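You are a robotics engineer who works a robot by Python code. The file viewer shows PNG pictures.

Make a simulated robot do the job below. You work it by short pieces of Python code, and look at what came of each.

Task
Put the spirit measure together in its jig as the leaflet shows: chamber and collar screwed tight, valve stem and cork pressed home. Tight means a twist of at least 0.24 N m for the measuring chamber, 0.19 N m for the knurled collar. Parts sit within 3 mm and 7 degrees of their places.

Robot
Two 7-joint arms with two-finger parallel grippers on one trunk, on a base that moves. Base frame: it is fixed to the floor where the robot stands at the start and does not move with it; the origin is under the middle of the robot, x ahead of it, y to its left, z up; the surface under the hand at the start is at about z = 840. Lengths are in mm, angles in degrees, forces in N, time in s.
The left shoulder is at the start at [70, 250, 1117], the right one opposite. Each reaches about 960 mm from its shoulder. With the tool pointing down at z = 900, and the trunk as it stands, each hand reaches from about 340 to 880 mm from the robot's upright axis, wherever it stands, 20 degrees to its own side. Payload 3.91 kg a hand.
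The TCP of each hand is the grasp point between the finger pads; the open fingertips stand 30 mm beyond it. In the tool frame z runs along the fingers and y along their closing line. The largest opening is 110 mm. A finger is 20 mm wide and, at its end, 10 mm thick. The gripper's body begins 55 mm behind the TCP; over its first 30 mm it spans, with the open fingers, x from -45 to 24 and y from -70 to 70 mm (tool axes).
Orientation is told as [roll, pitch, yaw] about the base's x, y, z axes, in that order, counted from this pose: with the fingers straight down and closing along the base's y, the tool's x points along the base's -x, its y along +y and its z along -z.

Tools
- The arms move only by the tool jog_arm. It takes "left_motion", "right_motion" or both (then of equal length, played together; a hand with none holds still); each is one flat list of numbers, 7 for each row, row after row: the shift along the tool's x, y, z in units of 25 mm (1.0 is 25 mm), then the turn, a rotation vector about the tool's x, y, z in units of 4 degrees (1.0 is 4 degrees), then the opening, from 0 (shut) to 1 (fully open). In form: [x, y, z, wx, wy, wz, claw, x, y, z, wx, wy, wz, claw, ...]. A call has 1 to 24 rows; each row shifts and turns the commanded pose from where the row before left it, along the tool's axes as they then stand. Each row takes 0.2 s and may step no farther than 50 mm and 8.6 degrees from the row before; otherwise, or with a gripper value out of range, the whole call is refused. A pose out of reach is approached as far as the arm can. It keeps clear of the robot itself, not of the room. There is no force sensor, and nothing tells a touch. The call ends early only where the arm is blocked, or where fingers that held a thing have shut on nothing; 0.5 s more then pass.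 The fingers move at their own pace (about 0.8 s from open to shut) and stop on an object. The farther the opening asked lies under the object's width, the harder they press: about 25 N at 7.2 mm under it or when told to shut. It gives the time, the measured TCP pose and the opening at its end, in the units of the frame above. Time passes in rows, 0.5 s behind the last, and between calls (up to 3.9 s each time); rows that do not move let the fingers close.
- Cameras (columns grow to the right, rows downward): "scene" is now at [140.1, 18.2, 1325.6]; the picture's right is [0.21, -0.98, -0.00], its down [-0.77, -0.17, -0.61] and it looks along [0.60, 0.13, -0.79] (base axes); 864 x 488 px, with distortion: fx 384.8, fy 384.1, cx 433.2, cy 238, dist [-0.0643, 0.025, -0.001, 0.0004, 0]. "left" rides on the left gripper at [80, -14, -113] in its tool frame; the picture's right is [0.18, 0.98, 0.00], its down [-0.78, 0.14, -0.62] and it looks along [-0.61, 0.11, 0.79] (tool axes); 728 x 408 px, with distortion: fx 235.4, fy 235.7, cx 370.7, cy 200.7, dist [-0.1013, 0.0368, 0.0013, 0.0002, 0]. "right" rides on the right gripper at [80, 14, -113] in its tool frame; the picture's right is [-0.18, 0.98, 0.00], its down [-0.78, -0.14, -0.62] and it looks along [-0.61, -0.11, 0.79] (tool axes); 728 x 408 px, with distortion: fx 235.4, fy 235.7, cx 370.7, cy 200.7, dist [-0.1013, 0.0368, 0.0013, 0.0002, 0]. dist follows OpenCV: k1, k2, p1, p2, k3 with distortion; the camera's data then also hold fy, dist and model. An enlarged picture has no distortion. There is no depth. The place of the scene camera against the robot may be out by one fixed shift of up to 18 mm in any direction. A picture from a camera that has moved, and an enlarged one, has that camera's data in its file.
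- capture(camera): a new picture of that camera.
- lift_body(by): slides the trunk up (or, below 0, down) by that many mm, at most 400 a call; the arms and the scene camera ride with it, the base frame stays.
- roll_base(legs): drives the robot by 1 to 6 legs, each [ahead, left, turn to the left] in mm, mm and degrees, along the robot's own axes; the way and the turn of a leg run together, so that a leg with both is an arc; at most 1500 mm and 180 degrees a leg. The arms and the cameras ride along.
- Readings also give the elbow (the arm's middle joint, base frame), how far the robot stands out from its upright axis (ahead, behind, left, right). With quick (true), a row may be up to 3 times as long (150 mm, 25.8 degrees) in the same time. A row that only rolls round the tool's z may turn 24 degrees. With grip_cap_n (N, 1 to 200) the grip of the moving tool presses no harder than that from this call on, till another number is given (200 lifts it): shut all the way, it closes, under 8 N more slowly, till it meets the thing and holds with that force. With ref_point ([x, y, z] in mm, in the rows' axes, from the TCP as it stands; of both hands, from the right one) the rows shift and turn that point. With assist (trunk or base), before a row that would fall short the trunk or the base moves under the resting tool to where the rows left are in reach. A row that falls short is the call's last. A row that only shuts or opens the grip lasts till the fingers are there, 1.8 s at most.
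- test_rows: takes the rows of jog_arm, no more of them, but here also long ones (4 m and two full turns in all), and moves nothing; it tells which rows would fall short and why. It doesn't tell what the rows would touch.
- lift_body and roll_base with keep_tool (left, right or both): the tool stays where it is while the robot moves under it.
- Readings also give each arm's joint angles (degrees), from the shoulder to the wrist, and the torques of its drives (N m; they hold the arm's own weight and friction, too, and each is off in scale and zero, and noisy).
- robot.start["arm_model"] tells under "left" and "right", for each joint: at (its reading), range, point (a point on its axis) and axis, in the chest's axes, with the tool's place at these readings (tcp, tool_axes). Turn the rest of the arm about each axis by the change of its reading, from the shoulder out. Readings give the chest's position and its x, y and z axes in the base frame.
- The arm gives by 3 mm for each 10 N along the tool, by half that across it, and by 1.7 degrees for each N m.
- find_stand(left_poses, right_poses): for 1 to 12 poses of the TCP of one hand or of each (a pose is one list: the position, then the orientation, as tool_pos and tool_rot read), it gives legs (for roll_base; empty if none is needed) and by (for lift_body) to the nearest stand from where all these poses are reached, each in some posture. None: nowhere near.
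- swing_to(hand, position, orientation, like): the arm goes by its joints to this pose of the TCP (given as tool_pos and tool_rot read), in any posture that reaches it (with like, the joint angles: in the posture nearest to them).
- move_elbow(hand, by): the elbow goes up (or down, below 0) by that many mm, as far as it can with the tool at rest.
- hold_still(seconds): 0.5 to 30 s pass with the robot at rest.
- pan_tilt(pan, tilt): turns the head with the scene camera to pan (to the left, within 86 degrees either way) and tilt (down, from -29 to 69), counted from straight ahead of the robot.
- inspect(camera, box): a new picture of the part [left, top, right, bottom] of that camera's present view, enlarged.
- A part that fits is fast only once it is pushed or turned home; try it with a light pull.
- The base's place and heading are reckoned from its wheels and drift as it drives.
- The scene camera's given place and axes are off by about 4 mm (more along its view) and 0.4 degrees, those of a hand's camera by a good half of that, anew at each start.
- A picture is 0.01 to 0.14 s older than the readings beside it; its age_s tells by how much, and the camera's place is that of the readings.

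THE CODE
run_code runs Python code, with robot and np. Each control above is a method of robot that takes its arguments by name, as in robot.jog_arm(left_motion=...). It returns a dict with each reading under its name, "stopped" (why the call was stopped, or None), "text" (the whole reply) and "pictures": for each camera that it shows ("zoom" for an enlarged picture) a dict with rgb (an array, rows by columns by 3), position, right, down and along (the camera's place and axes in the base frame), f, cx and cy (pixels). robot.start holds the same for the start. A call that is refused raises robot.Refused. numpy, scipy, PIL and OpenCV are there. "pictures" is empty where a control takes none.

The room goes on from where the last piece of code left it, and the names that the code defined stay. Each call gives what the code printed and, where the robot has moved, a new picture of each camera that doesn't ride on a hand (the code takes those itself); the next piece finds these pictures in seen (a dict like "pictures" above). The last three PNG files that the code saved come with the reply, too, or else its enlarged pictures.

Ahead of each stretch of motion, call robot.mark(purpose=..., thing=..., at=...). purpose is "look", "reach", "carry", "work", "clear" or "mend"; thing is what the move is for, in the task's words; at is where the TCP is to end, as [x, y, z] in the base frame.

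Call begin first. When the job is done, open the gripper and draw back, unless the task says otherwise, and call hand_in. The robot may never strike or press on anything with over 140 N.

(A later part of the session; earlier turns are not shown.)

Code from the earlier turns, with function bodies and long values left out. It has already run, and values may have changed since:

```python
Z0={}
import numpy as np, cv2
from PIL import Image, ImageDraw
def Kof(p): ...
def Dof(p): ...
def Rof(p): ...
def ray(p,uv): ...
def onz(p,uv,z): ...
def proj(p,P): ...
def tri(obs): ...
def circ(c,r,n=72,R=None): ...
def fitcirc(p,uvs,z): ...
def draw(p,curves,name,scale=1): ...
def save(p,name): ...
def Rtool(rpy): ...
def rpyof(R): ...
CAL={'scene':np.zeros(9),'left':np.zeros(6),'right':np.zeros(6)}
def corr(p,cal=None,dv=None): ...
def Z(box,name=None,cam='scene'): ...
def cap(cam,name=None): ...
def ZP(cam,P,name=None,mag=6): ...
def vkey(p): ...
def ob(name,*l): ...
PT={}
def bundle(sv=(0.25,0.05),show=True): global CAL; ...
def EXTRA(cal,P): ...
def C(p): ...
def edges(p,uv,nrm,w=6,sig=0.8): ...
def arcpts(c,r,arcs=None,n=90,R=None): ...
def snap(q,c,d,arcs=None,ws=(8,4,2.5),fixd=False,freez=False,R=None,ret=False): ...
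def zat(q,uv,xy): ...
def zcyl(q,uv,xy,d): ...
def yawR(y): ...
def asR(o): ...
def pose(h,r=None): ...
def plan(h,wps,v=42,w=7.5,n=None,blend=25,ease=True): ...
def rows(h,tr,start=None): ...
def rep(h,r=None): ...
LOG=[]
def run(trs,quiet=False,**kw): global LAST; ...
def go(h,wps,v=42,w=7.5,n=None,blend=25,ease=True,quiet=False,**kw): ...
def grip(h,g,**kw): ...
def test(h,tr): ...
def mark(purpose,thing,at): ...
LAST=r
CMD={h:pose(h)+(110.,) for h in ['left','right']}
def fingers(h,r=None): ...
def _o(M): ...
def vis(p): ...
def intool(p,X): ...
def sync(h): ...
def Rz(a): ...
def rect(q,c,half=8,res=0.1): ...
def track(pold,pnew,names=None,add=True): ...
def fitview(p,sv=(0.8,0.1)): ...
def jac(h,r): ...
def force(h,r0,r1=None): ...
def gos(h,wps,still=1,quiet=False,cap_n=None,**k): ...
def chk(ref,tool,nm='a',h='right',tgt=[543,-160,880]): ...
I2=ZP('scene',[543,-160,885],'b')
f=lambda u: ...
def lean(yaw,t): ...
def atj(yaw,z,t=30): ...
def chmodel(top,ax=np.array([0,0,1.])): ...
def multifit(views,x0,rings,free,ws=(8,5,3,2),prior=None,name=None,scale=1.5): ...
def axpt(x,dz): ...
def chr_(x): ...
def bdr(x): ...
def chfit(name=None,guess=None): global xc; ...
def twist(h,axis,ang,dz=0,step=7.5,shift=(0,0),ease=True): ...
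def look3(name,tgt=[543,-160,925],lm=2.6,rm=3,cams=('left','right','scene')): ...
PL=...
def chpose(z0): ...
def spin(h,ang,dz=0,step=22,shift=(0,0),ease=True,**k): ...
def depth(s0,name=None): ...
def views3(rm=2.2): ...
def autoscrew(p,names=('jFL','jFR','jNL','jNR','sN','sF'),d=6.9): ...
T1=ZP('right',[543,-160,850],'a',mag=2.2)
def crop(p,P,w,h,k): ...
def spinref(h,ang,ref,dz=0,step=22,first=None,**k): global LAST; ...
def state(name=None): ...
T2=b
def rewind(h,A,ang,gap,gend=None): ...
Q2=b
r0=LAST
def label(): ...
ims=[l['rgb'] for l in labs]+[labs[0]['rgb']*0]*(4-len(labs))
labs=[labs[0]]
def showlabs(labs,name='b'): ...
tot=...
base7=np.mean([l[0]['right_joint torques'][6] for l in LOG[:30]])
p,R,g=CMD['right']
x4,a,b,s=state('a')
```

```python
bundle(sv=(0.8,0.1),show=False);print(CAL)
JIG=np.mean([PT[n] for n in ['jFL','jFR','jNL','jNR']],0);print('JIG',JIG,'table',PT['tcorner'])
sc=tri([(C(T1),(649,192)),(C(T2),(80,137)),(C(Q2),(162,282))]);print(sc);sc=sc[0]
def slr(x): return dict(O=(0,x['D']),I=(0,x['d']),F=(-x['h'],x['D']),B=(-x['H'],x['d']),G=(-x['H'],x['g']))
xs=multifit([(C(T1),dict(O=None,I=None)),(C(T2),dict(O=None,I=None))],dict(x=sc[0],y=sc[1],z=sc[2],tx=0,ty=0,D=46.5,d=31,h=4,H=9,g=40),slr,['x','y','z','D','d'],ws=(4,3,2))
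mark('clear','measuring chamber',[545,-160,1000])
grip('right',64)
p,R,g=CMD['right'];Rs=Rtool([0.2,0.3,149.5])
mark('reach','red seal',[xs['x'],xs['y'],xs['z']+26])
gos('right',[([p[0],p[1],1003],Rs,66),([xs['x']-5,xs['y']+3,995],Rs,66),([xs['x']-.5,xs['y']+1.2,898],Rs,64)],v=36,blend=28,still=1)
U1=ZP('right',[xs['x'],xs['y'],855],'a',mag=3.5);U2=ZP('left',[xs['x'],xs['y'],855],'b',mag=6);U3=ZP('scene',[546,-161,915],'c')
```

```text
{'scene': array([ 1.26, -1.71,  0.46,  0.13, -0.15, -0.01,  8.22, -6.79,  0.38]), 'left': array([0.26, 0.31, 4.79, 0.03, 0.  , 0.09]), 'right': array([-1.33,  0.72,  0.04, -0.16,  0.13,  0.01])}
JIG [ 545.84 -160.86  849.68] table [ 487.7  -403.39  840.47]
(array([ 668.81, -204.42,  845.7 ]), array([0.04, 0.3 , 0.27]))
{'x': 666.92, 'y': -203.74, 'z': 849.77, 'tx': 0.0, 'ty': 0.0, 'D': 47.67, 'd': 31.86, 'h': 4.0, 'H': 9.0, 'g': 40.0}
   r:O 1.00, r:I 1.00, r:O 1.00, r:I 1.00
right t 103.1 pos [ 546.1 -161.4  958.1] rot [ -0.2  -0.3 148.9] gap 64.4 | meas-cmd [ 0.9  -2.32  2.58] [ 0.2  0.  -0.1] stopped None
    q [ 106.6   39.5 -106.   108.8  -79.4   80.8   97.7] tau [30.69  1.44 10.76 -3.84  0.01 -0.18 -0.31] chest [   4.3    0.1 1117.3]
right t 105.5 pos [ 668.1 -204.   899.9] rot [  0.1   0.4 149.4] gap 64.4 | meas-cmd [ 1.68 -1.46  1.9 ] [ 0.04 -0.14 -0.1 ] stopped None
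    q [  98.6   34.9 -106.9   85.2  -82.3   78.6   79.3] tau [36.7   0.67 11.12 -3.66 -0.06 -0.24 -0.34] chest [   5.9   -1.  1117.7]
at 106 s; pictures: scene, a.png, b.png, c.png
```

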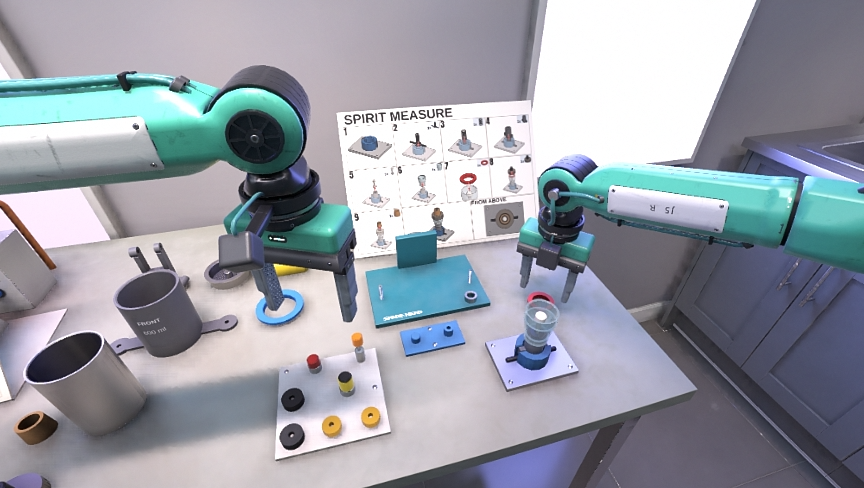

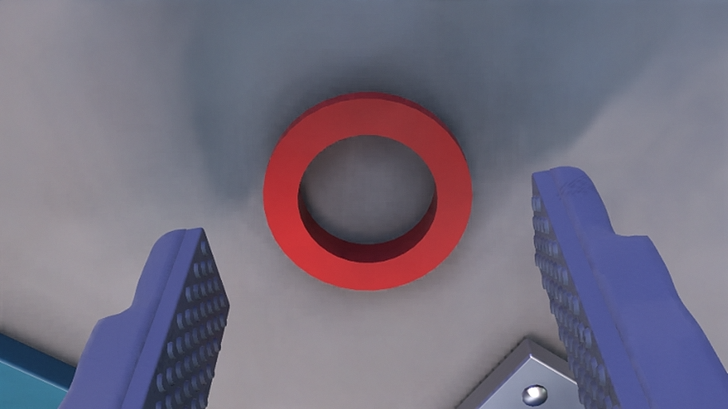

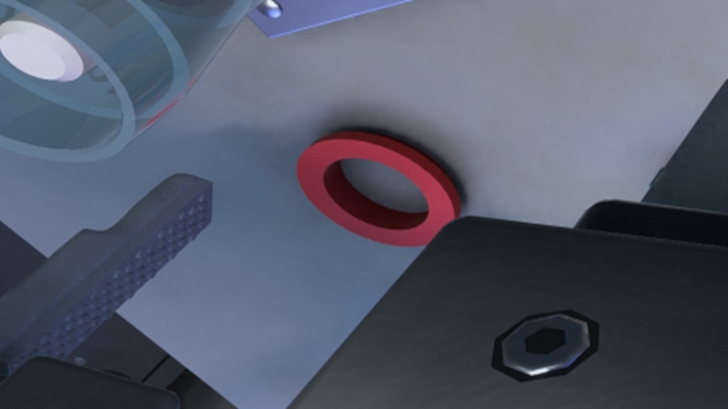

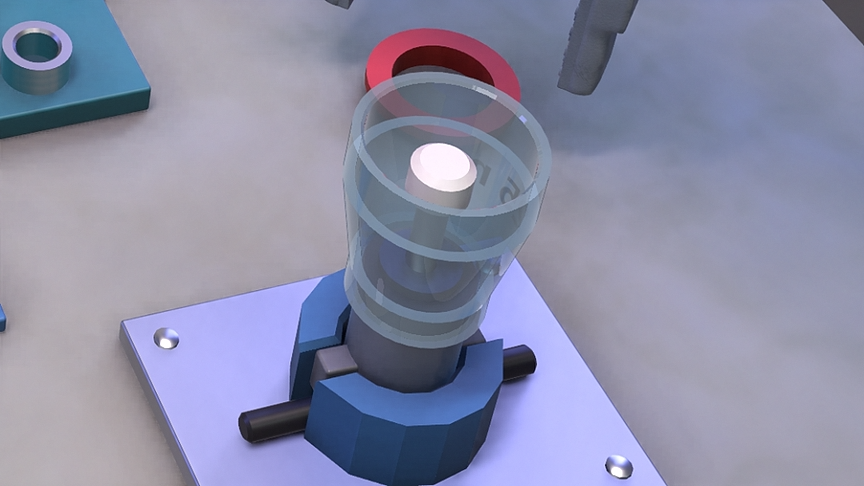

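```python
ob('jFR',U1,(535,395));print(fitview(U1));print(track(I2,U3),fitview(U3))
UL=ZP('left',[543,-160,915],None,mag=3.5);print(track(PL,UL),fitview(UL))
y=149.5
xs2=multifit([(C(U1),dict(O=None,I=None,F=[(y+130,y+230)],B=[(y-60,y+60)])),(C(U2),dict(O=[(60,330)],I=None,F=[(70,170)],B=[(250,350)])),(C(U3),dict(O=[(-80,60)],I=[(-60,40)]))],dict(xs,h=3,H=9),slr,['x','y','z','D','d','h','H'],ws=(4,3,2),name='a')
print(intool(U1,axpt(xs2,0)),vis(U1)[0])
xch=multifit([(C(UL),dict(Ao=None,Bo=[(20,200)],Co=[(20,200)],Ci=[(20,190)],Do=[(20,200)])),(C(U3),dict(Ao=None,Bo=[(80,250)],Co=[(80,240)],Do=[(80,240)]))],x4,chr_,['x','y','z','tx','ty'],ws=(5,3,2))
```

```text
(array([ 0.18,  0.13, -0.1 ,  0.  , -0.01, -0.01]), 0.09)
[('jFL', 0.9, -0.1, 0.0), ('jNR', 0.96, -0.1, 0.0)] (array([ 0.05,  0.01, -0.04,  0.  , -0.  ,  0.  ]), 0.12)
[('jNR', 0.99, -0.2, 0.0), ('jNL', 0.99, -0.1, 0.2), ('jFL', 0.98, -0.1, 0.3)] (array([ 0.07, -0.05,  0.01, -0.  , -0.01,  0.01]), 0.1)
{'x': 666.51, 'y': -203.51, 'z': 850.12, 'tx': 0.0, 'ty': 0.0, 'D': 47.47, 'd': 31.74, 'h': 3.97, 'H': 8.82, 'g': 40.0}
   r:O 1.00, r:I 1.00, r:F 1.00, r:B 1.00, l:O 1.00, l:I 1.00, l:F 1.00, l:B 1.00, s:O 1.00, s:I 1.00
[-1.63 -1.51 50.43] [ 667.07 -205.58  900.55]
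{'x': 545.87, 'y': -161.35, 'z': 951.25, 'tx': 0.04, 'ty': -0.04, 'D': 47.71, 'Di': 41.52, 'h1': 15.94, 'h2': 45.95, 'h3': 55.96, 'd': 36.26, 'di': 29.92}
   l:Ao 0.99, l:Bo 0.91, l:Co 0.98, l:Ci 1.00, l:Do 0.98, s:Ao 0.98, s:Bo 0.93, s:Co 0.90, s:Do 1.00
at 106 s; pictures: a.png
```

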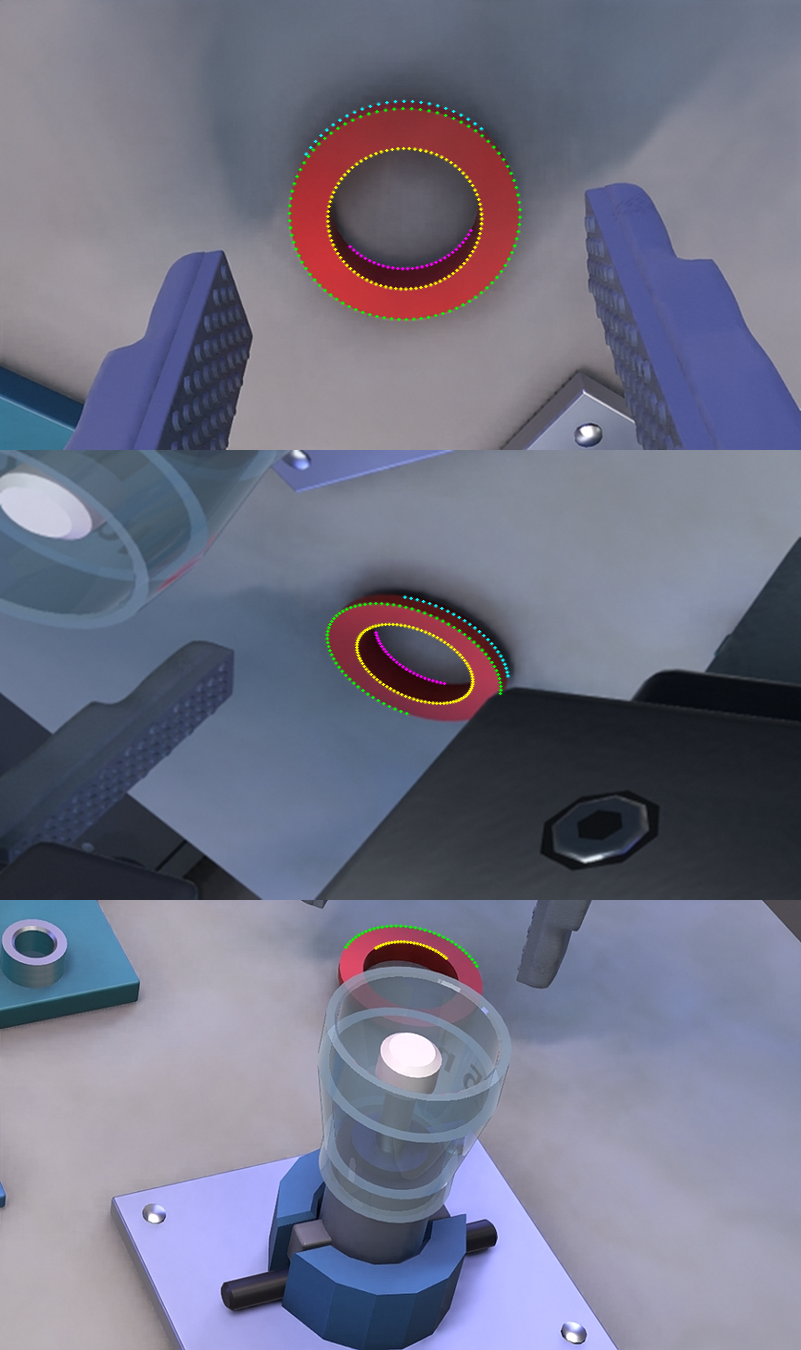

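```python
for u1,u2 in [((532,173),(212,222)),((535,262),(213,182))]:
    X,res=tri([(C(U1),u1),(C(U2),u2)]);print(X,res,intool(U1,X))
P,R=vis(U1);e=axpt(xs2,0)-(P+R@[-0.3,-0.4,25.2]);print(e)
c=CMD['right'][0]
gos('right',[(c+[e[0],e[1],-10],None,58),(c+e,None,57)],v=8,still=1,blend=4)
U4=ZP('right',[xs['x'],xs['y'],855],'a',mag=3.5);U5=ZP('left',[xs['x'],xs['y'],855],'b',mag=6)
x=multifit([(C(U4),dict(O=[(y-70,y+70),(y+110,y+250)],I=None))],xs2,slr,['x','y','z'],ws=(12,8,4,2));print(intool(U4,axpt(x,0)))
```

```text
[ 658.78 -238.53  872.16] [0. 0.] [ 9.6  32.57 28.41]
[ 641.91 -228.14  872.58] [0.12 0.12] [-10.21  32.22  27.96]
[ -0.54   1.61 -25.23]
right t 107.2 pos [ 666.3 -202.9  875.4] rot [  0.1   0.3 149.4] gap 57.5 | meas-cmd [ 0.43 -1.96  2.63] [ 0.09 -0.05 -0.1 ] stopped None
    q [  96.5   34.5 -107.5   85.   -83.7   76.7   79.7] tau [36.04  1.26 11.35 -3.92  0.07 -0.13 -0.39] chest [   5.8   -1.  1117.7]
{'x': 665.87, 'y': -204.34, 'z': 850.49, 'tx': 0.0, 'ty': 0.0, 'D': 47.47, 'd': 31.74, 'h': 3.97, 'H': 8.82, 'g': 40.0}
   r:O 1.00, r:I 1.00
[ 0.53 -0.88 25.1 ]
at 107 s; pictures: scene, a.png, b.png
```

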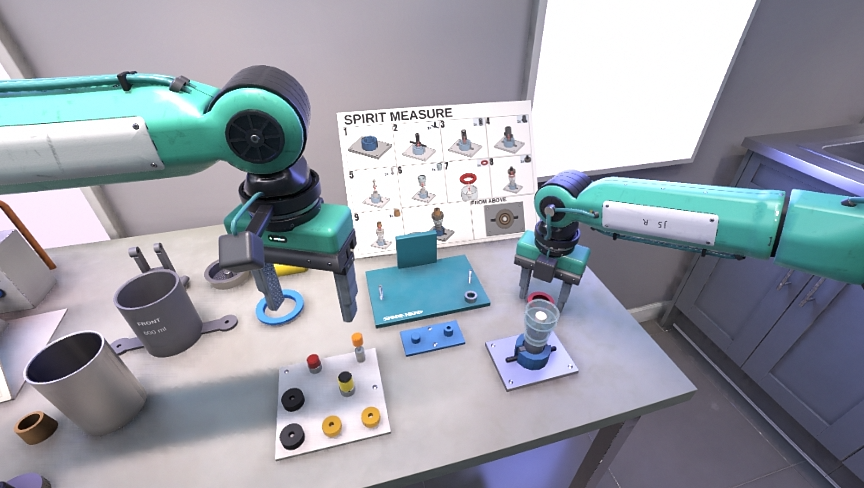

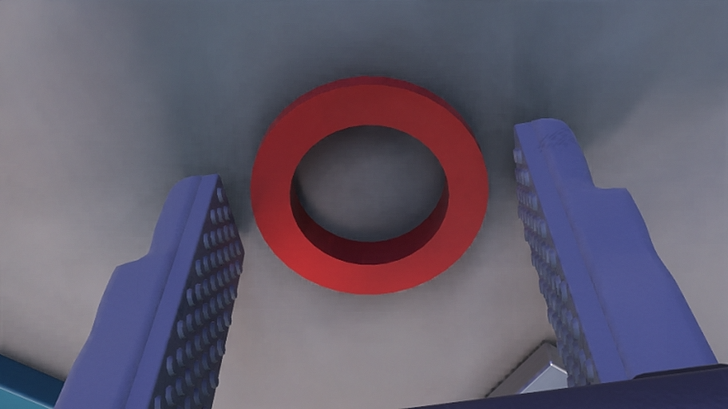

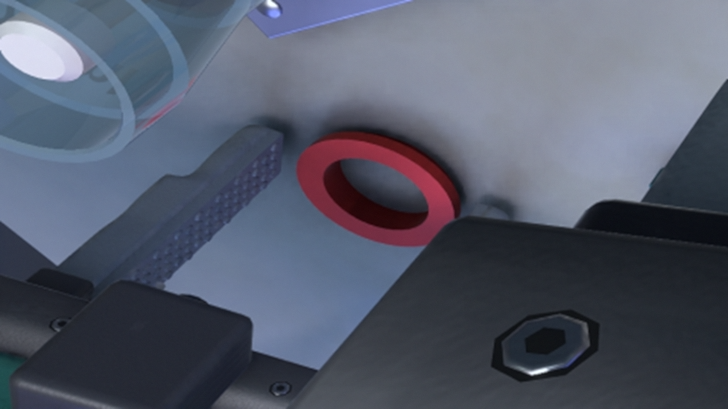

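```python
c,Rc,_=CMD['right']
run({'right':[(c+[0.2,0.3,-1.0],Rc,53),(c+[0.2,0.3,-1.0],Rc,0)]},grip_cap_n=10)
U6=ZP('right',[xs['x'],xs['y'],855],'c',mag=3.5)
if 44<LAST['right_finger_gap']<48.5:
    mark('carry','red seal',[545.9,-161.3,979.5])
    c=CMD['right'][0]
    gos('right',[([c[0]-8,c[1]+3,1000],None,None),([545.0,-159.3,1008],None,None),([545.0,-159.3,986],None,None)],v=34,blend=30,still=2)
    a,b,s=views3(rm=2.2)
    a2=ZP('left',[546,-161,955],'a',mag=6);save(b,'b');s2=ZP('scene',[546,-161,950],'c')
    for n in ['jFL','jFR','jNL','jNR']: print(n,proj(C(b),PT[n]))
```

```text
right t 108.4 pos [ 665.1 -202.6  874.5] rot [  0.    0.4 149.4] gap 47.0 | meas-cmd [-0.97 -1.96  2.73] [ 0.12 -0.19 -0.1 ] stopped None
    q [  96.5   34.6 -107.6   85.1  -83.9   76.5   79.7] tau [35.16  0.84 10.59 -4.09 -0.06 -0.18 -0.35] chest [   5.7   -1.  1117.7]
right t 110.9 pos [ 544.5 -160.2  988.1] rot [  0.1   0.3 149.4] gap 46.6 | meas-cmd [-0.5 -0.9  2.1] [ 0.09 -0.05 -0.1 ] stopped None
    q [ 108.8   39.6 -104.1  108.6  -77.3   83.8   97.2] tau [31.51  1.04 11.59 -5.26  0.02 -0.19 -0.41] chest [   5.4   -0.9 1117.2]
jFL [255.54 197.54]
jFR [358.65  13.82]
jNL [362.37 261.18]
jNR [477.91 110.64]
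at 111 s; pictures: scene, a.png, b.png, c.png
```

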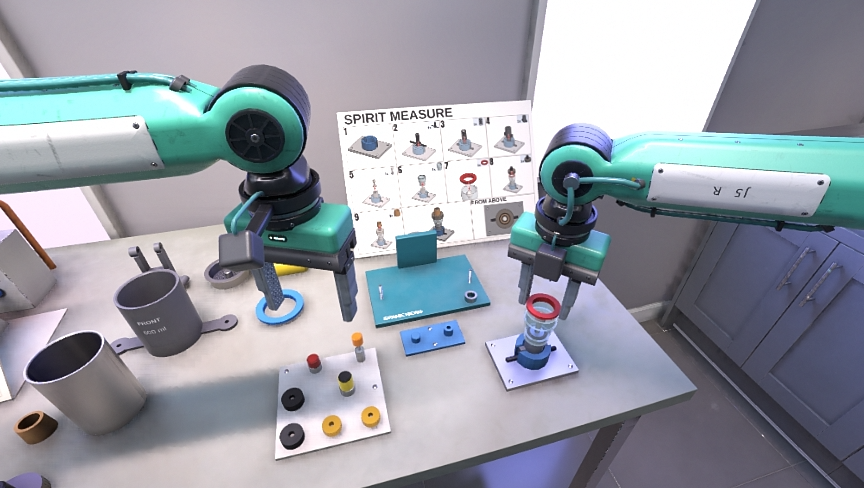

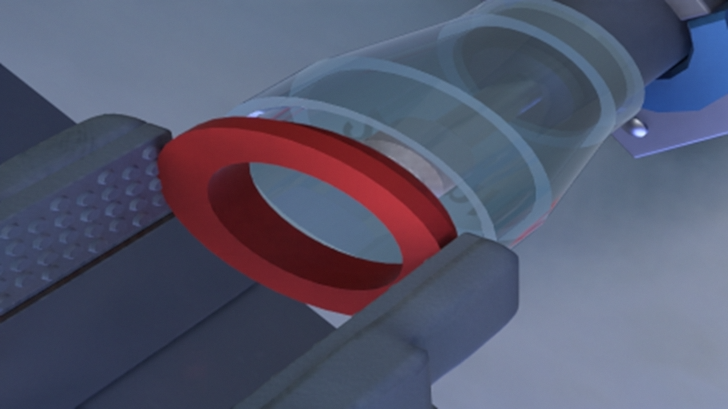

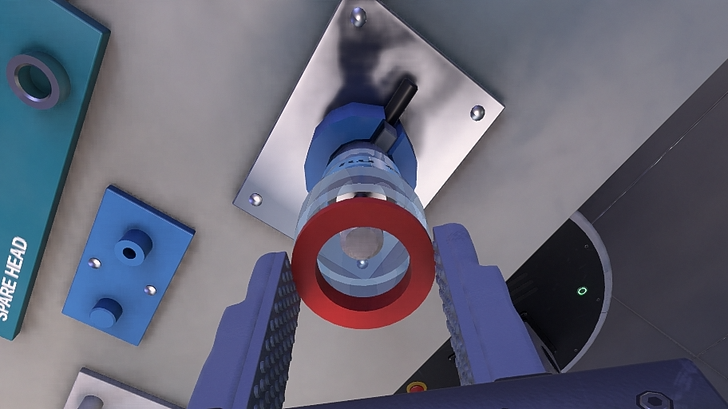

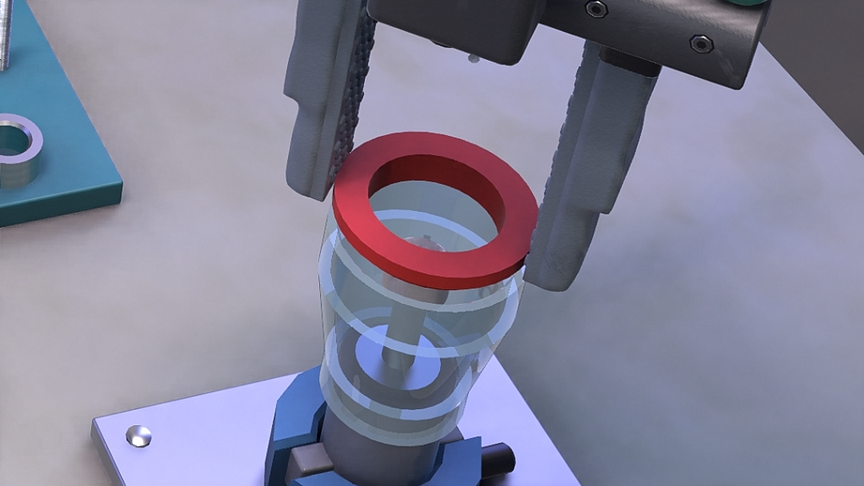

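```python
ob('jFL',b,(255.5,200));ob('jFR',b,(359,17));ob('jNL',b,(362,264));ob('jNR',b,(477.5,113));print(fitview(b));W1=b
P,R=vis(b);t=P+R@[0.4,-0.3,24.2]
def sealfit(a2,b,s2,t,name=None):
    return multifit([(C(b),dict(O=[(y-70,y+70),(y+110,y+250)],I=None,B=[(y-60,y+60)])),(C(a2),dict(O=[(90,330)],I=[(80,380)],F=[(80,170)])),(C(s2),dict(O=None,I=None,F=[(100,220)]))],dict(xs2,x=t[0],y=t[1],z=t[2]),slr,['x','y','z','tx','ty'],ws=(8,5,3,2),name=name)
x=sealfit(a2,b,s2,t,'a')
e=axpt(xch,0)-axpt(x,-4);print(e)
```

```text
(array([ 0.59, -0.52, -0.37, -0.05, -0.05,  0.01]), 0.75)
{'x': 545.17, 'y': -161.17, 'z': 963.53, 'tx': -0.4, 'ty': -0.15, 'D': 47.47, 'd': 31.74, 'h': 3.97, 'H': 8.82, 'g': 40.0}
   r:O 0.84, r:I 0.91, r:B 1.00, l:O 0.97, l:I 1.00, l:F 0.96, s:O 0.96, s:I 0.99, s:F 0.80
[ 0.69 -0.15 -8.28]
at 111 s; pictures: a.png
```

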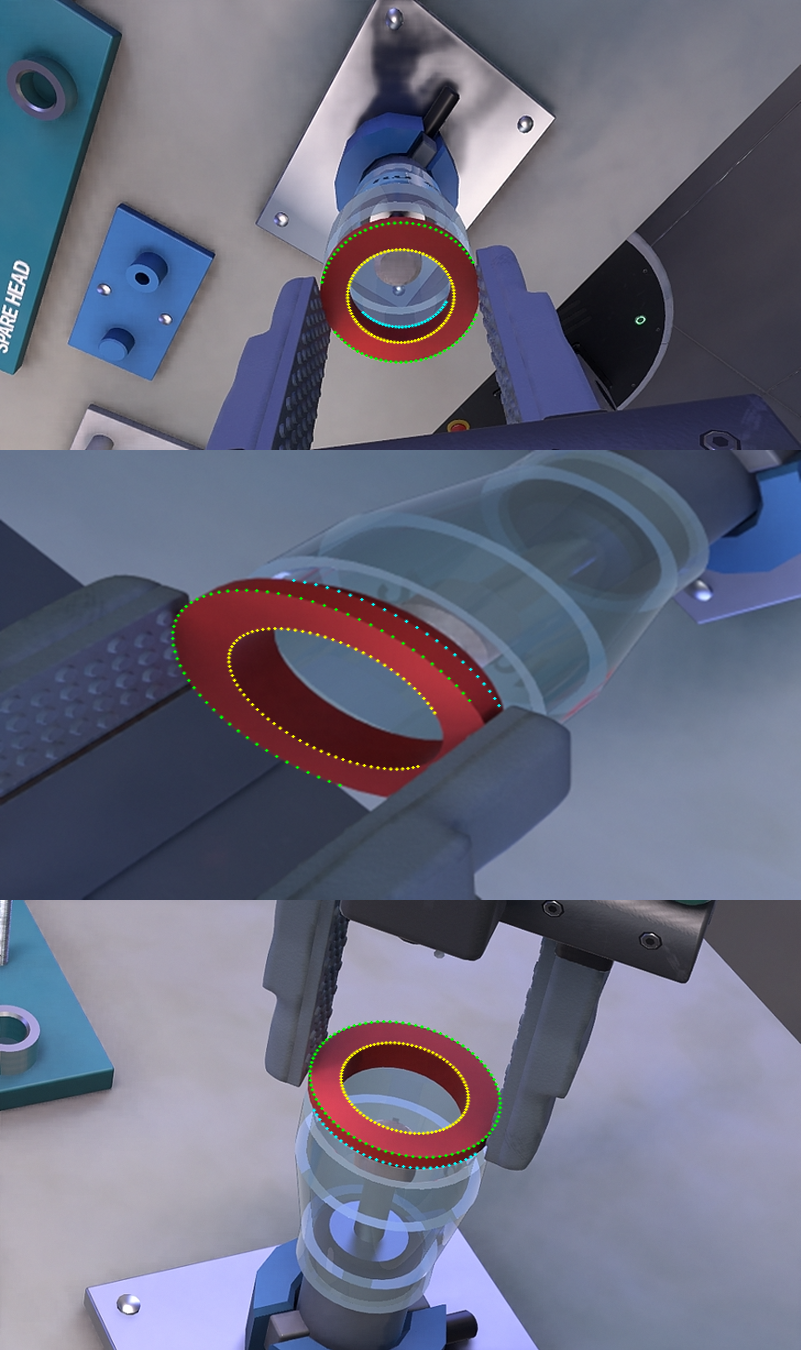

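```python
r0=LAST;c=CMD['right'][0]
gos('right',[(c+[0.6,-0.1,-2.5],None,None),(c+[0.6,-0.1,-8.3],None,None)],v=2.6,blend=1,still=0)
print(force('right',r0))
a,b,s=views3(rm=2.2);a2=ZP('left',[546,-161,955],None,mag=6);s2=ZP('scene',[546,-161,950]);print(track(W1,b),fitview(b))
P,R=vis(b);x=sealfit(a2,b,s2,P+R@intool(W1,axpt(x,0)),'a');print(axpt(xch,0)-axpt(x,-4))
```

```text
right t 112.2 pos [ 546.3 -160.6  981. ] rot [  0.1   0.3 149.4] gap 46.6 | meas-cmd [ 0.7 -1.2  3.3] [ 0.09 -0.05 -0.1 ] stopped None
    q [ 108.1   39.5 -104.4  108.5  -78.    83.2   97.2] tau [29.92  0.62 11.26 -4.13 -0.12 -0.3  -0.28] chest [   3.9   -0.5 1116.6]
[ 0.35  0.66 -2.33]
[('jFL', 0.99, 0.3, 1.1), ('jNR', 0.99, 0.0, 1.0)] (array([-0.16, -0.7 , -0.14, -0.05,  0.01,  0.02]), 0.34)
{'x': 546.64, 'y': -161.02, 'z': 955.87, 'tx': -0.27, 'ty': -0.12, 'D': 47.47, 'd': 31.74, 'h': 3.97, 'H': 8.82, 'g': 40.0}
   r:O 0.70, r:I 0.77, r:B 1.00, l:O 0.95, l:I 1.00, l:F 1.00, s:O 0.93, s:I 0.99, s:F 1.00
[-0.78 -0.31 -0.62]
at 112 s; pictures: scene, a.png
```

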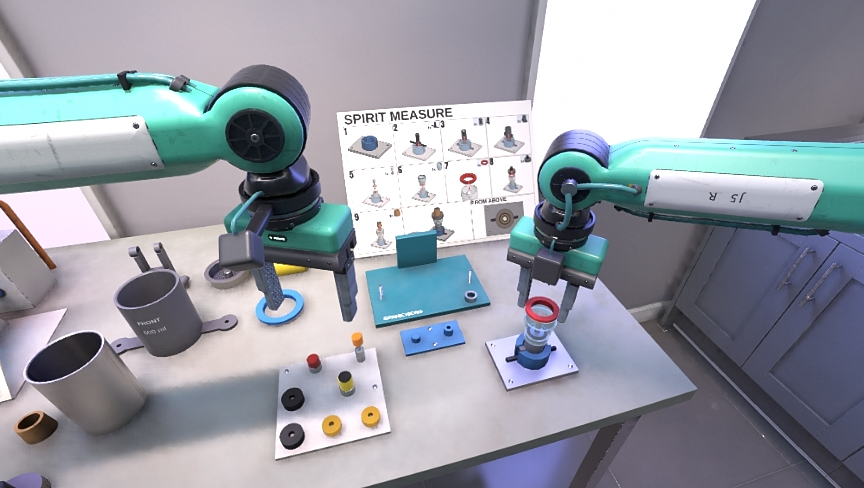

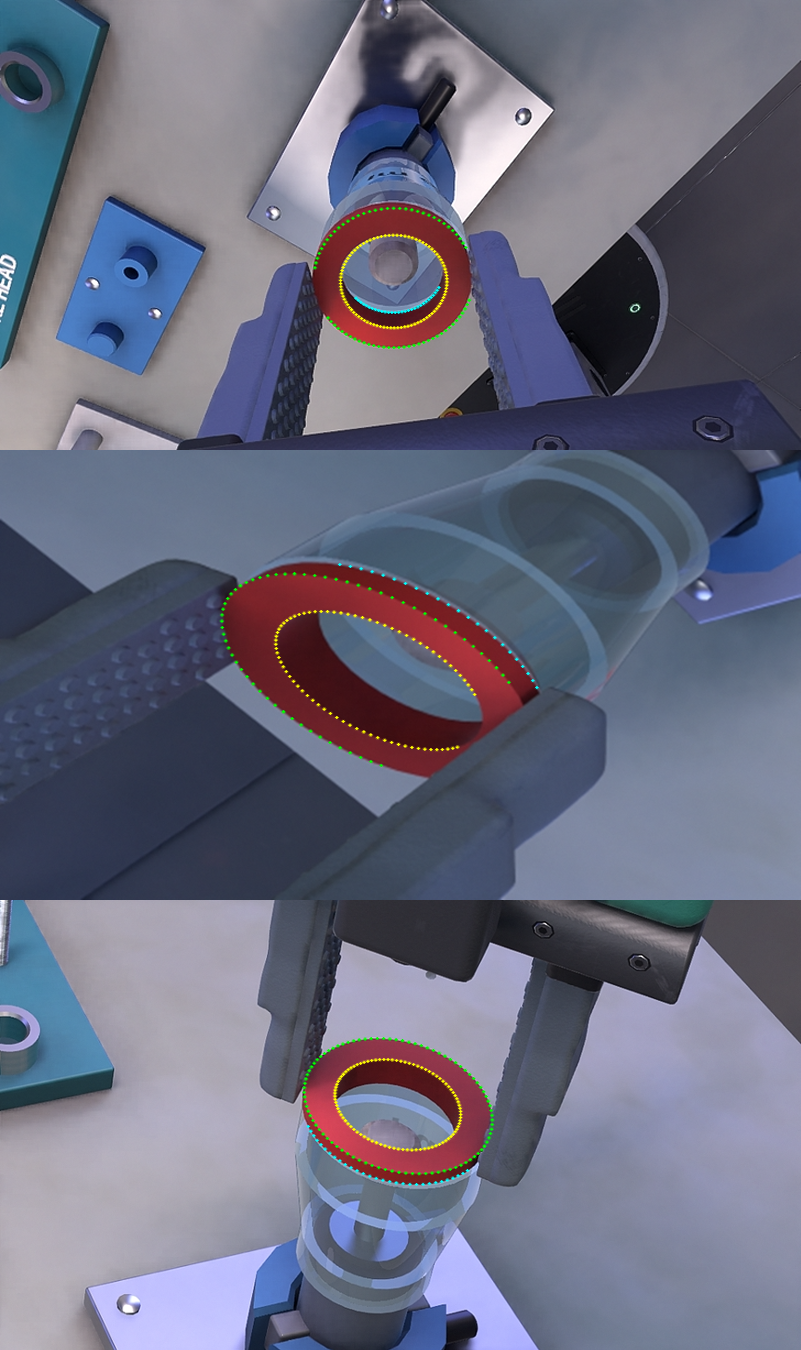

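```python
mark('clear','red seal',[480,-400,1040])
grip('right',62)
c=CMD['right'][0]
gos('right',[([c[0],c[1],1025],None,64),([480,-400,1040],160,64)],v=42,blend=22,still=0)
a,b,s=views3(rm=2.6);W2=b;save(b,'a');s2=ZP('scene',[546,-161,930],'b');a2=ZP('left',[546,-161,955],None,mag=6)
xse=multifit([(C(a2),dict(O=None,I=None,F=[(80,170)])),(C(s2),dict(O=None,I=None,F=[(100,220)]))],dict(xs2,x=546,y=-161.3,z=955.3),slr,['x','y','z','tx','ty'],ws=(5,3,2))
for n in ['jFL','jFR','jNL','jNR']: print(n,proj(C(b),PT[n]))
f=cap('right');Image.fromarray(cv2.resize(f['rgb'],None,fx=1.6,fy=1.6,interpolation=cv2.INTER_CUBIC)).save('c.png')
q=C(Z0['cork']);TZ=841.2
print('cork',fitcirc(q,[(388,186),(400,193),(420,195),(445,188),(465,173),(474,152)],TZ))
cc=fitcirc(q,[(305,415),(325,428),(360,432),(410,418),(450,390),(475,350)],TZ);print('collar',cc,zat(q,(364,341),cc[0]),zat(q,(317,299),cc[0]))
```

```text
right t 112.8 pos [ 546.4 -160.8  981.1] rot [  0.1   0.3 149.4] gap 61.8 | meas-cmd [ 0.8 -1.4  3.4] [ 0.09 -0.05 -0.1 ] stopped None
    q [ 108.1   39.5 -104.4  108.4  -78.    83.2   97.2] tau [29.74 -0.05 11.01 -4.82 -0.08 -0.16 -0.27] chest [   3.9   -0.5 1116.6]
right t 115.9 pos [ 480.1 -400.3 1042.6] rot [  0.   -0.1 159.9] gap 64.8 | meas-cmd [ 0.1 -0.3  2.6] [ 0.03  0.09 -0.1 ] stopped None
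    q [ 116.3   73.4 -101.7  115.   -77.6   98.9   61.9] tau [20.57 -5.02 11.11 -3.78  0.01 -0.19 -0.36] chest [   3.6   -1.1 1116.7]
{'x': 546.59, 'y': -161.29, 'z': 954.71, 'tx': -0.17, 'ty': 0.01, 'D': 47.47, 'd': 31.74, 'h': 3.97, 'H': 8.82, 'g': 40.0}
   l:O 1.00, l:I 1.00, l:F 1.00, s:O 0.98, s:I 1.00, s:F 1.00
jFL [335.91 158.47]
jFR [397.22  32.2 ]
jNL [456.05 227.82]
jNR [527.47 123.29]
cork (array([418.42, 530.28, 841.2 ]), np.float64(32.71), np.float64(0.33))
collar (array([334.48, 485.28, 841.2 ]), np.float64(60.57), np.float64(0.29)) (np.float64(855.77), 0.86) (np.float64(883.36), 0.2)
at 116 s; pictures: scene, a.png, b.png, c.png
```

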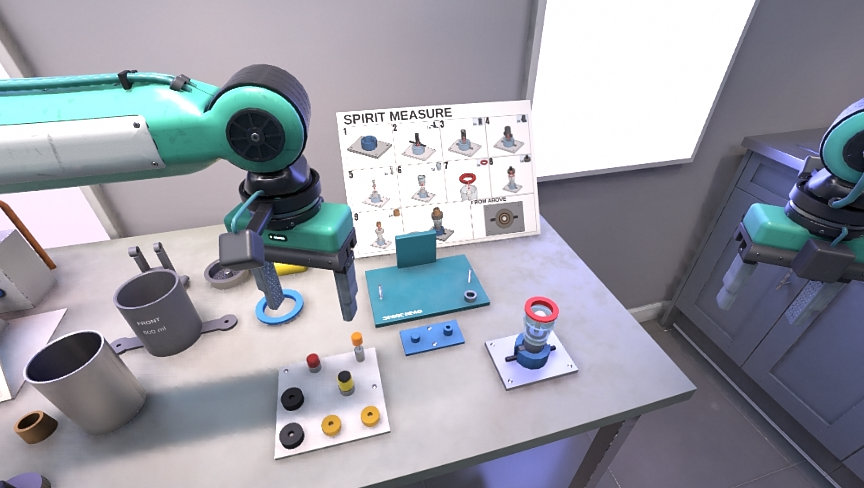

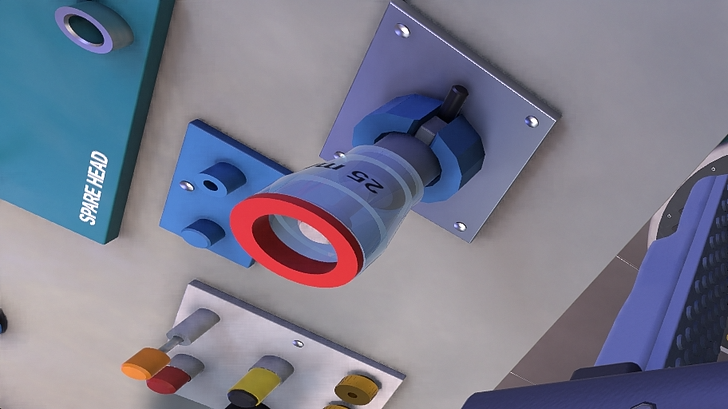

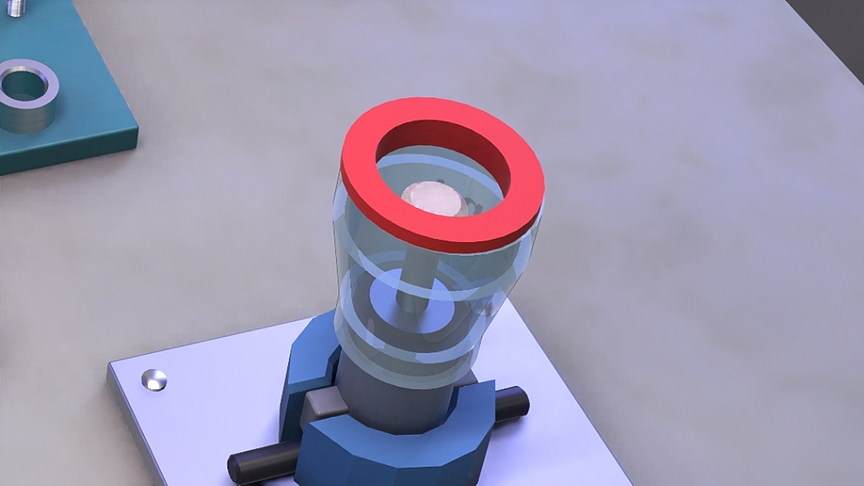

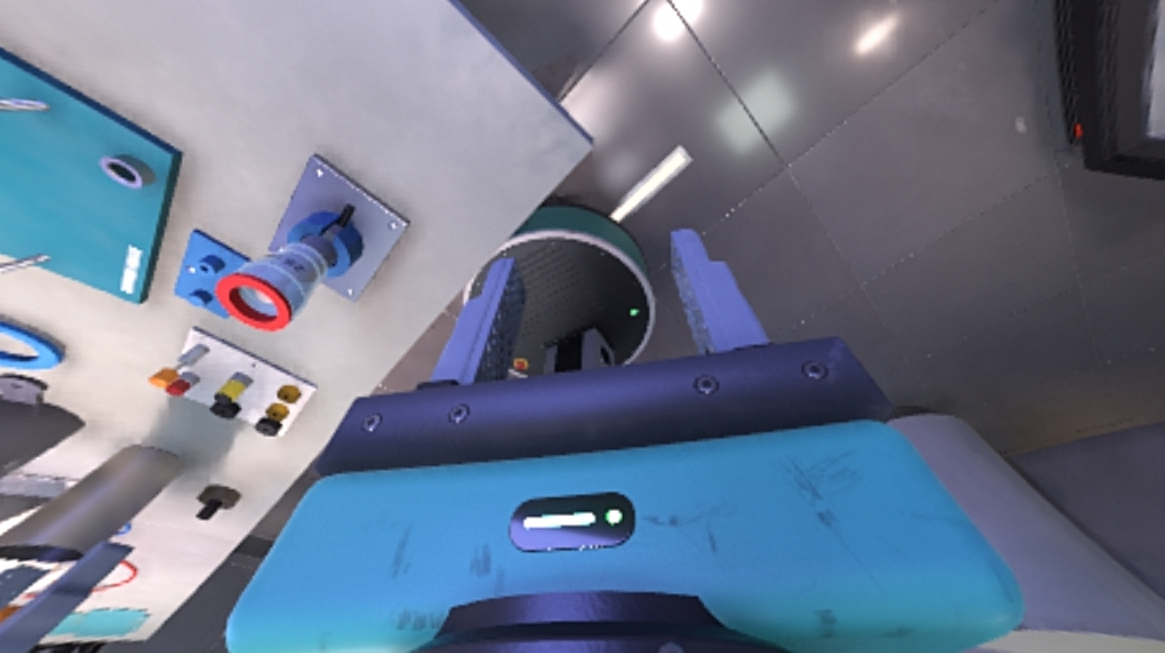

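```python
ob('jFR',W2,(402.5,31));ob('jNL',W2,(460.5,226));ob('jNR',W2,(532,121.5));ob('sF',W2,(187,186));ob('wR',W2,(298.5,343.5));print(fitview(W2))
tr=plan('left',[([336,470,1040],-18,84),([333.5,485.3,975],-20,84),([333.5,485.3,912],-20,82)],v=45,blend=45)
t=test('left',tr)
if 'every row' in t['text']:
    mark('reach','knurled collar',[334.5,485.3,874])
    run({'left':tr+[tr[-1]]});print(LAST['left_elbow'])
    X0=cap('left');Image.fromarray(cv2.resize(X0['rgb'],None,fx=1.6,fy=1.6,interpolation=cv2.INTER_CUBIC)).save('a.png')
    X1=ZP('left',[334.5,485.3,860],'b',mag=3);X2=ZP('right',[334.5,485.3,880],'c',mag=6);X3=ZP('left',[418.4,530.3,855],None,mag=5)
```

```text
(array([ 0.35,  0.94,  0.81,  0.14, -0.03, -0.08]), 0.52)
14 rows: every row is in reach
left t 119.6 pos [335.2 484.1 913.7] rot [  0.   -0.3 -20.3] gap 81.8 | meas-cmd [ 1.7 -1.2  1.7] [-0.1  -0.28 -0.3 ] stopped None
    q [ 108.9  104.1 -108.3  131.7   86.6  -92.7    8.1] tau [ 5.47 -7.26 12.93 -1.07  0.04 -0.17  0.14] chest [   2.1    1.4 1117.9]
[-5.6, 642.8, 1084.5]
at 120 s; pictures: scene, a.png, b.png, c.png
```

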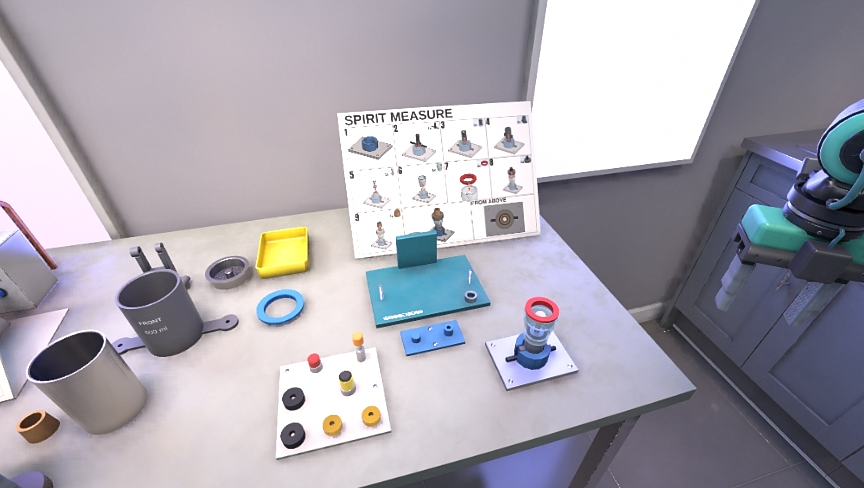

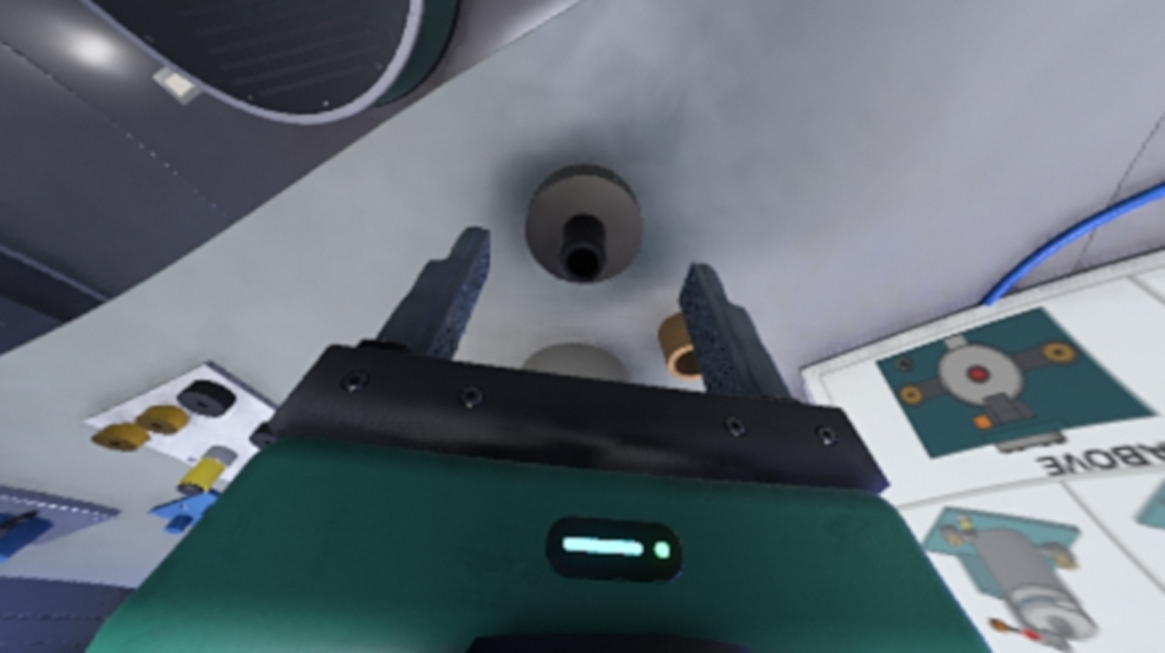

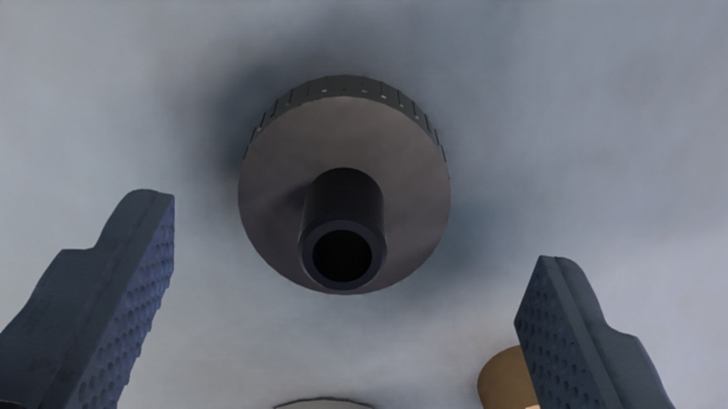

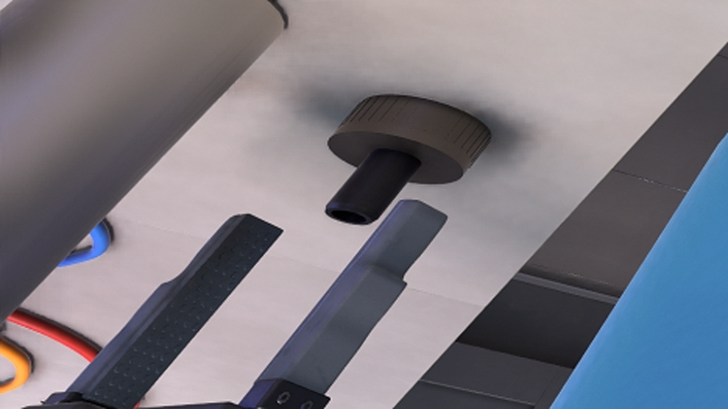

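```python
ob('coltop',X1,(342,256.5),X2,(348,216),Z0['cork'],(317,299))
ob('lf1',X1,(541,256),X2,(283,230));ob('lf2',X1,(514,322),X2,(248,213.5))
bundle(sv=(0.8,0.1),show=False);print(CAL);print('JIG',np.mean([PT[n] for n in ['jFL','jFR','jNL','jNR']],0))
print(PT['coltop'],intool(X1,PT['lf1']),intool(X1,PT['lf2']),vis(X1)[0])
def clr(x): return dict(T=(0,x['D']),Bt=(-x['h'],x['D']),U=(0,x['d']),Hi=(x['H'],x['di']),Uo=(x['H']-x['c'],x['d']))
y=-20;c=PT['coltop']
xk=multifit([(C(X1),dict(T=None,Bt=[(y+130,y+230)],U=[(y+120,y+240)],Hi=None)),(C(Z0['cork']),dict(T=[(110,400)],Bt=[(170,300)],U=[(180,320)],Hi=None)),(C(X2),dict(T=[(120,400)],Bt=[(200,340)]))],dict(x=c[0],y=c[1],z=c[2]-27,tx=0,ty=0,D=59,h=16,d=20,di=14,H=27,c=2),clr,['x','y','z','D','h','d','di','H'],ws=(7,5,3,2),name='a')
print(intool(X1,axpt(xk,0)))
print('cup foot',onz(C(X1),[(275,406),(330,397),(374,406)],841.2))
```

```text
{'scene': array([ 1.25, -1.83,  0.71,  0.17, -0.13, -0.04,  7.33, -6.45,  0.15]), 'left': array([ 0.39,  0.26,  4.66,  0.03, -0.01,  0.06]), 'right': array([-1.21,  0.48, -0.24, -0.21,  0.1 , -0.02])}
JIG [ 545.7 -160.9  849.7]
[332.25 480.83 886.78] [ 9.18 41.76 28.1 ] [-9.68 41.46 28.01] [334.15 483.83 914.56]
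{'x': 332.07, 'y': 480.83, 'z': 859.91, 'tx': 0.0, 'ty': 0.0, 'D': 55.62, 'h': 18.08, 'd': 20.63, 'di': 13.71, 'H': 27.23, 'c': 2.0}
   l:T 0.98, l:Bt 0.96, l:U 1.00, l:Hi 1.00, s:T 0.74, s:Bt 0.27, s:U 0.51, s:Hi 0.94, r:T 0.97, r:Bt 1.00
[ 1.24 -3.56 54.64]
cup foot [[413.85 439.09 841.2 ]
 [413.04 459.73 841.2 ]
 [420.08 474.66 841.2 ]]
at 120 s; pictures: a.png
```

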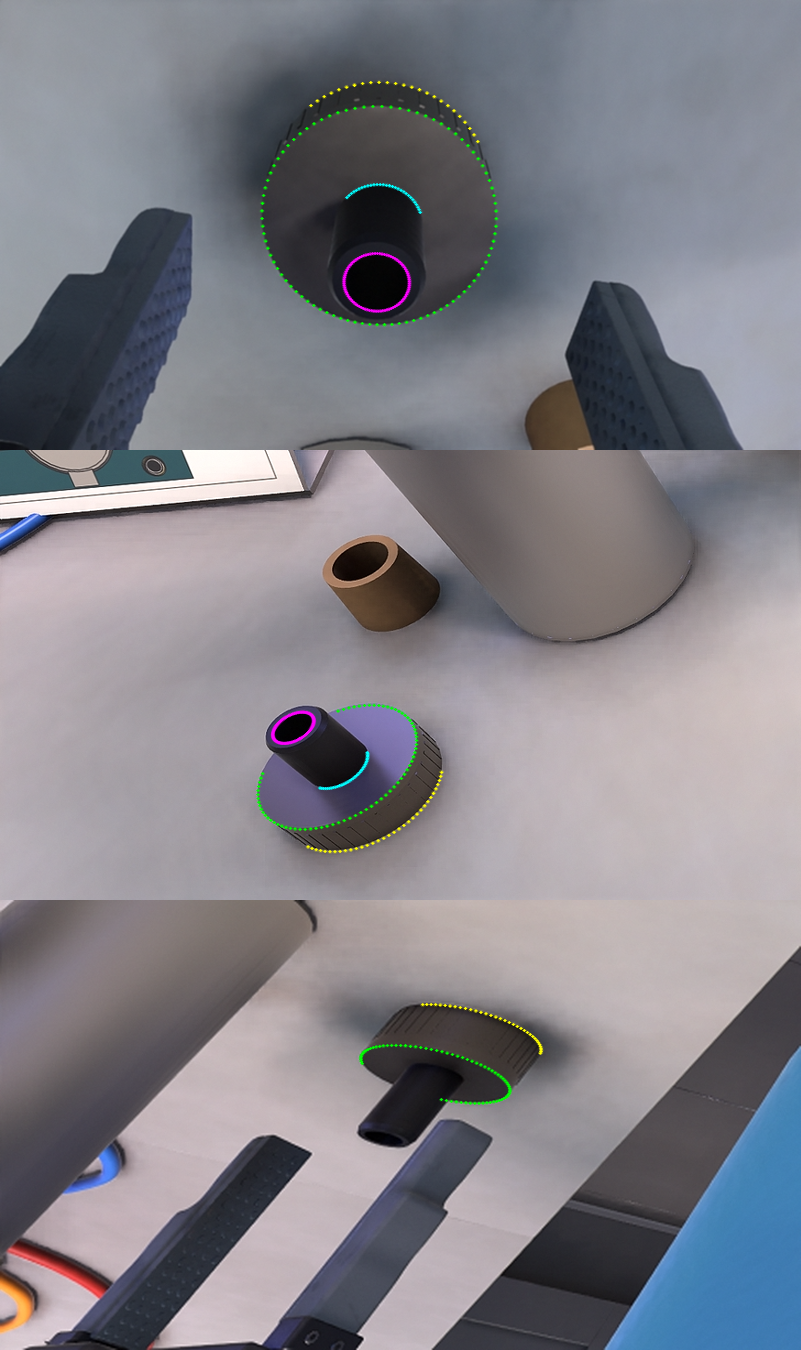

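```python
P,R=vis(X1);e=axpt(xk,0)-(P+R@[-0.2,0,15]);print(e)
c=CMD['left'][0];Rk=Rtool([0,0.2,-20])
gos('left',[(c+[e[0],e[1],-18],Rk,74),(c+e,None,68)],v=13,still=1,blend=6)
X4=ZP('left',[332,481,860],'a',mag=2.5)
x=multifit([(C(X4),dict(T=[(y+30,y+330)],U=[(y+120,y+240)],Hi=None))],xk,clr,['x','y','z'],ws=(10,7,4,2));print(intool(X4,axpt(x,0)))
```

```text
[ -2.35  -2.91 -39.64]
left t 121.1 pos [332.5 482.8 873. ] rot [  0.2   0.3 -20.1] gap 67.7 | meas-cmd [1.35 0.41 0.64] [ 0.22  0.03 -0.1 ] stopped None
    q [ 104.5  103.6 -112.3  131.7   81.9  -86.4    8.8] tau [ 5.88 -5.65 13.09 -0.89 -0.09 -0.16  0.05] chest [   2.2    1.4 1117.9]
{'x': 332.36, 'y': 482.57, 'z': 859.23, 'tx': 0.0, 'ty': 0.0, 'D': 55.62, 'h': 18.08, 'd': 20.63, 'di': 13.71, 'H': 27.23, 'c': 2.0}
   l:T 0.96, l:U 1.00, l:Hi 1.00
[-1.23 -0.29 13.7 ]
at 121 s; pictures: scene, a.png
```

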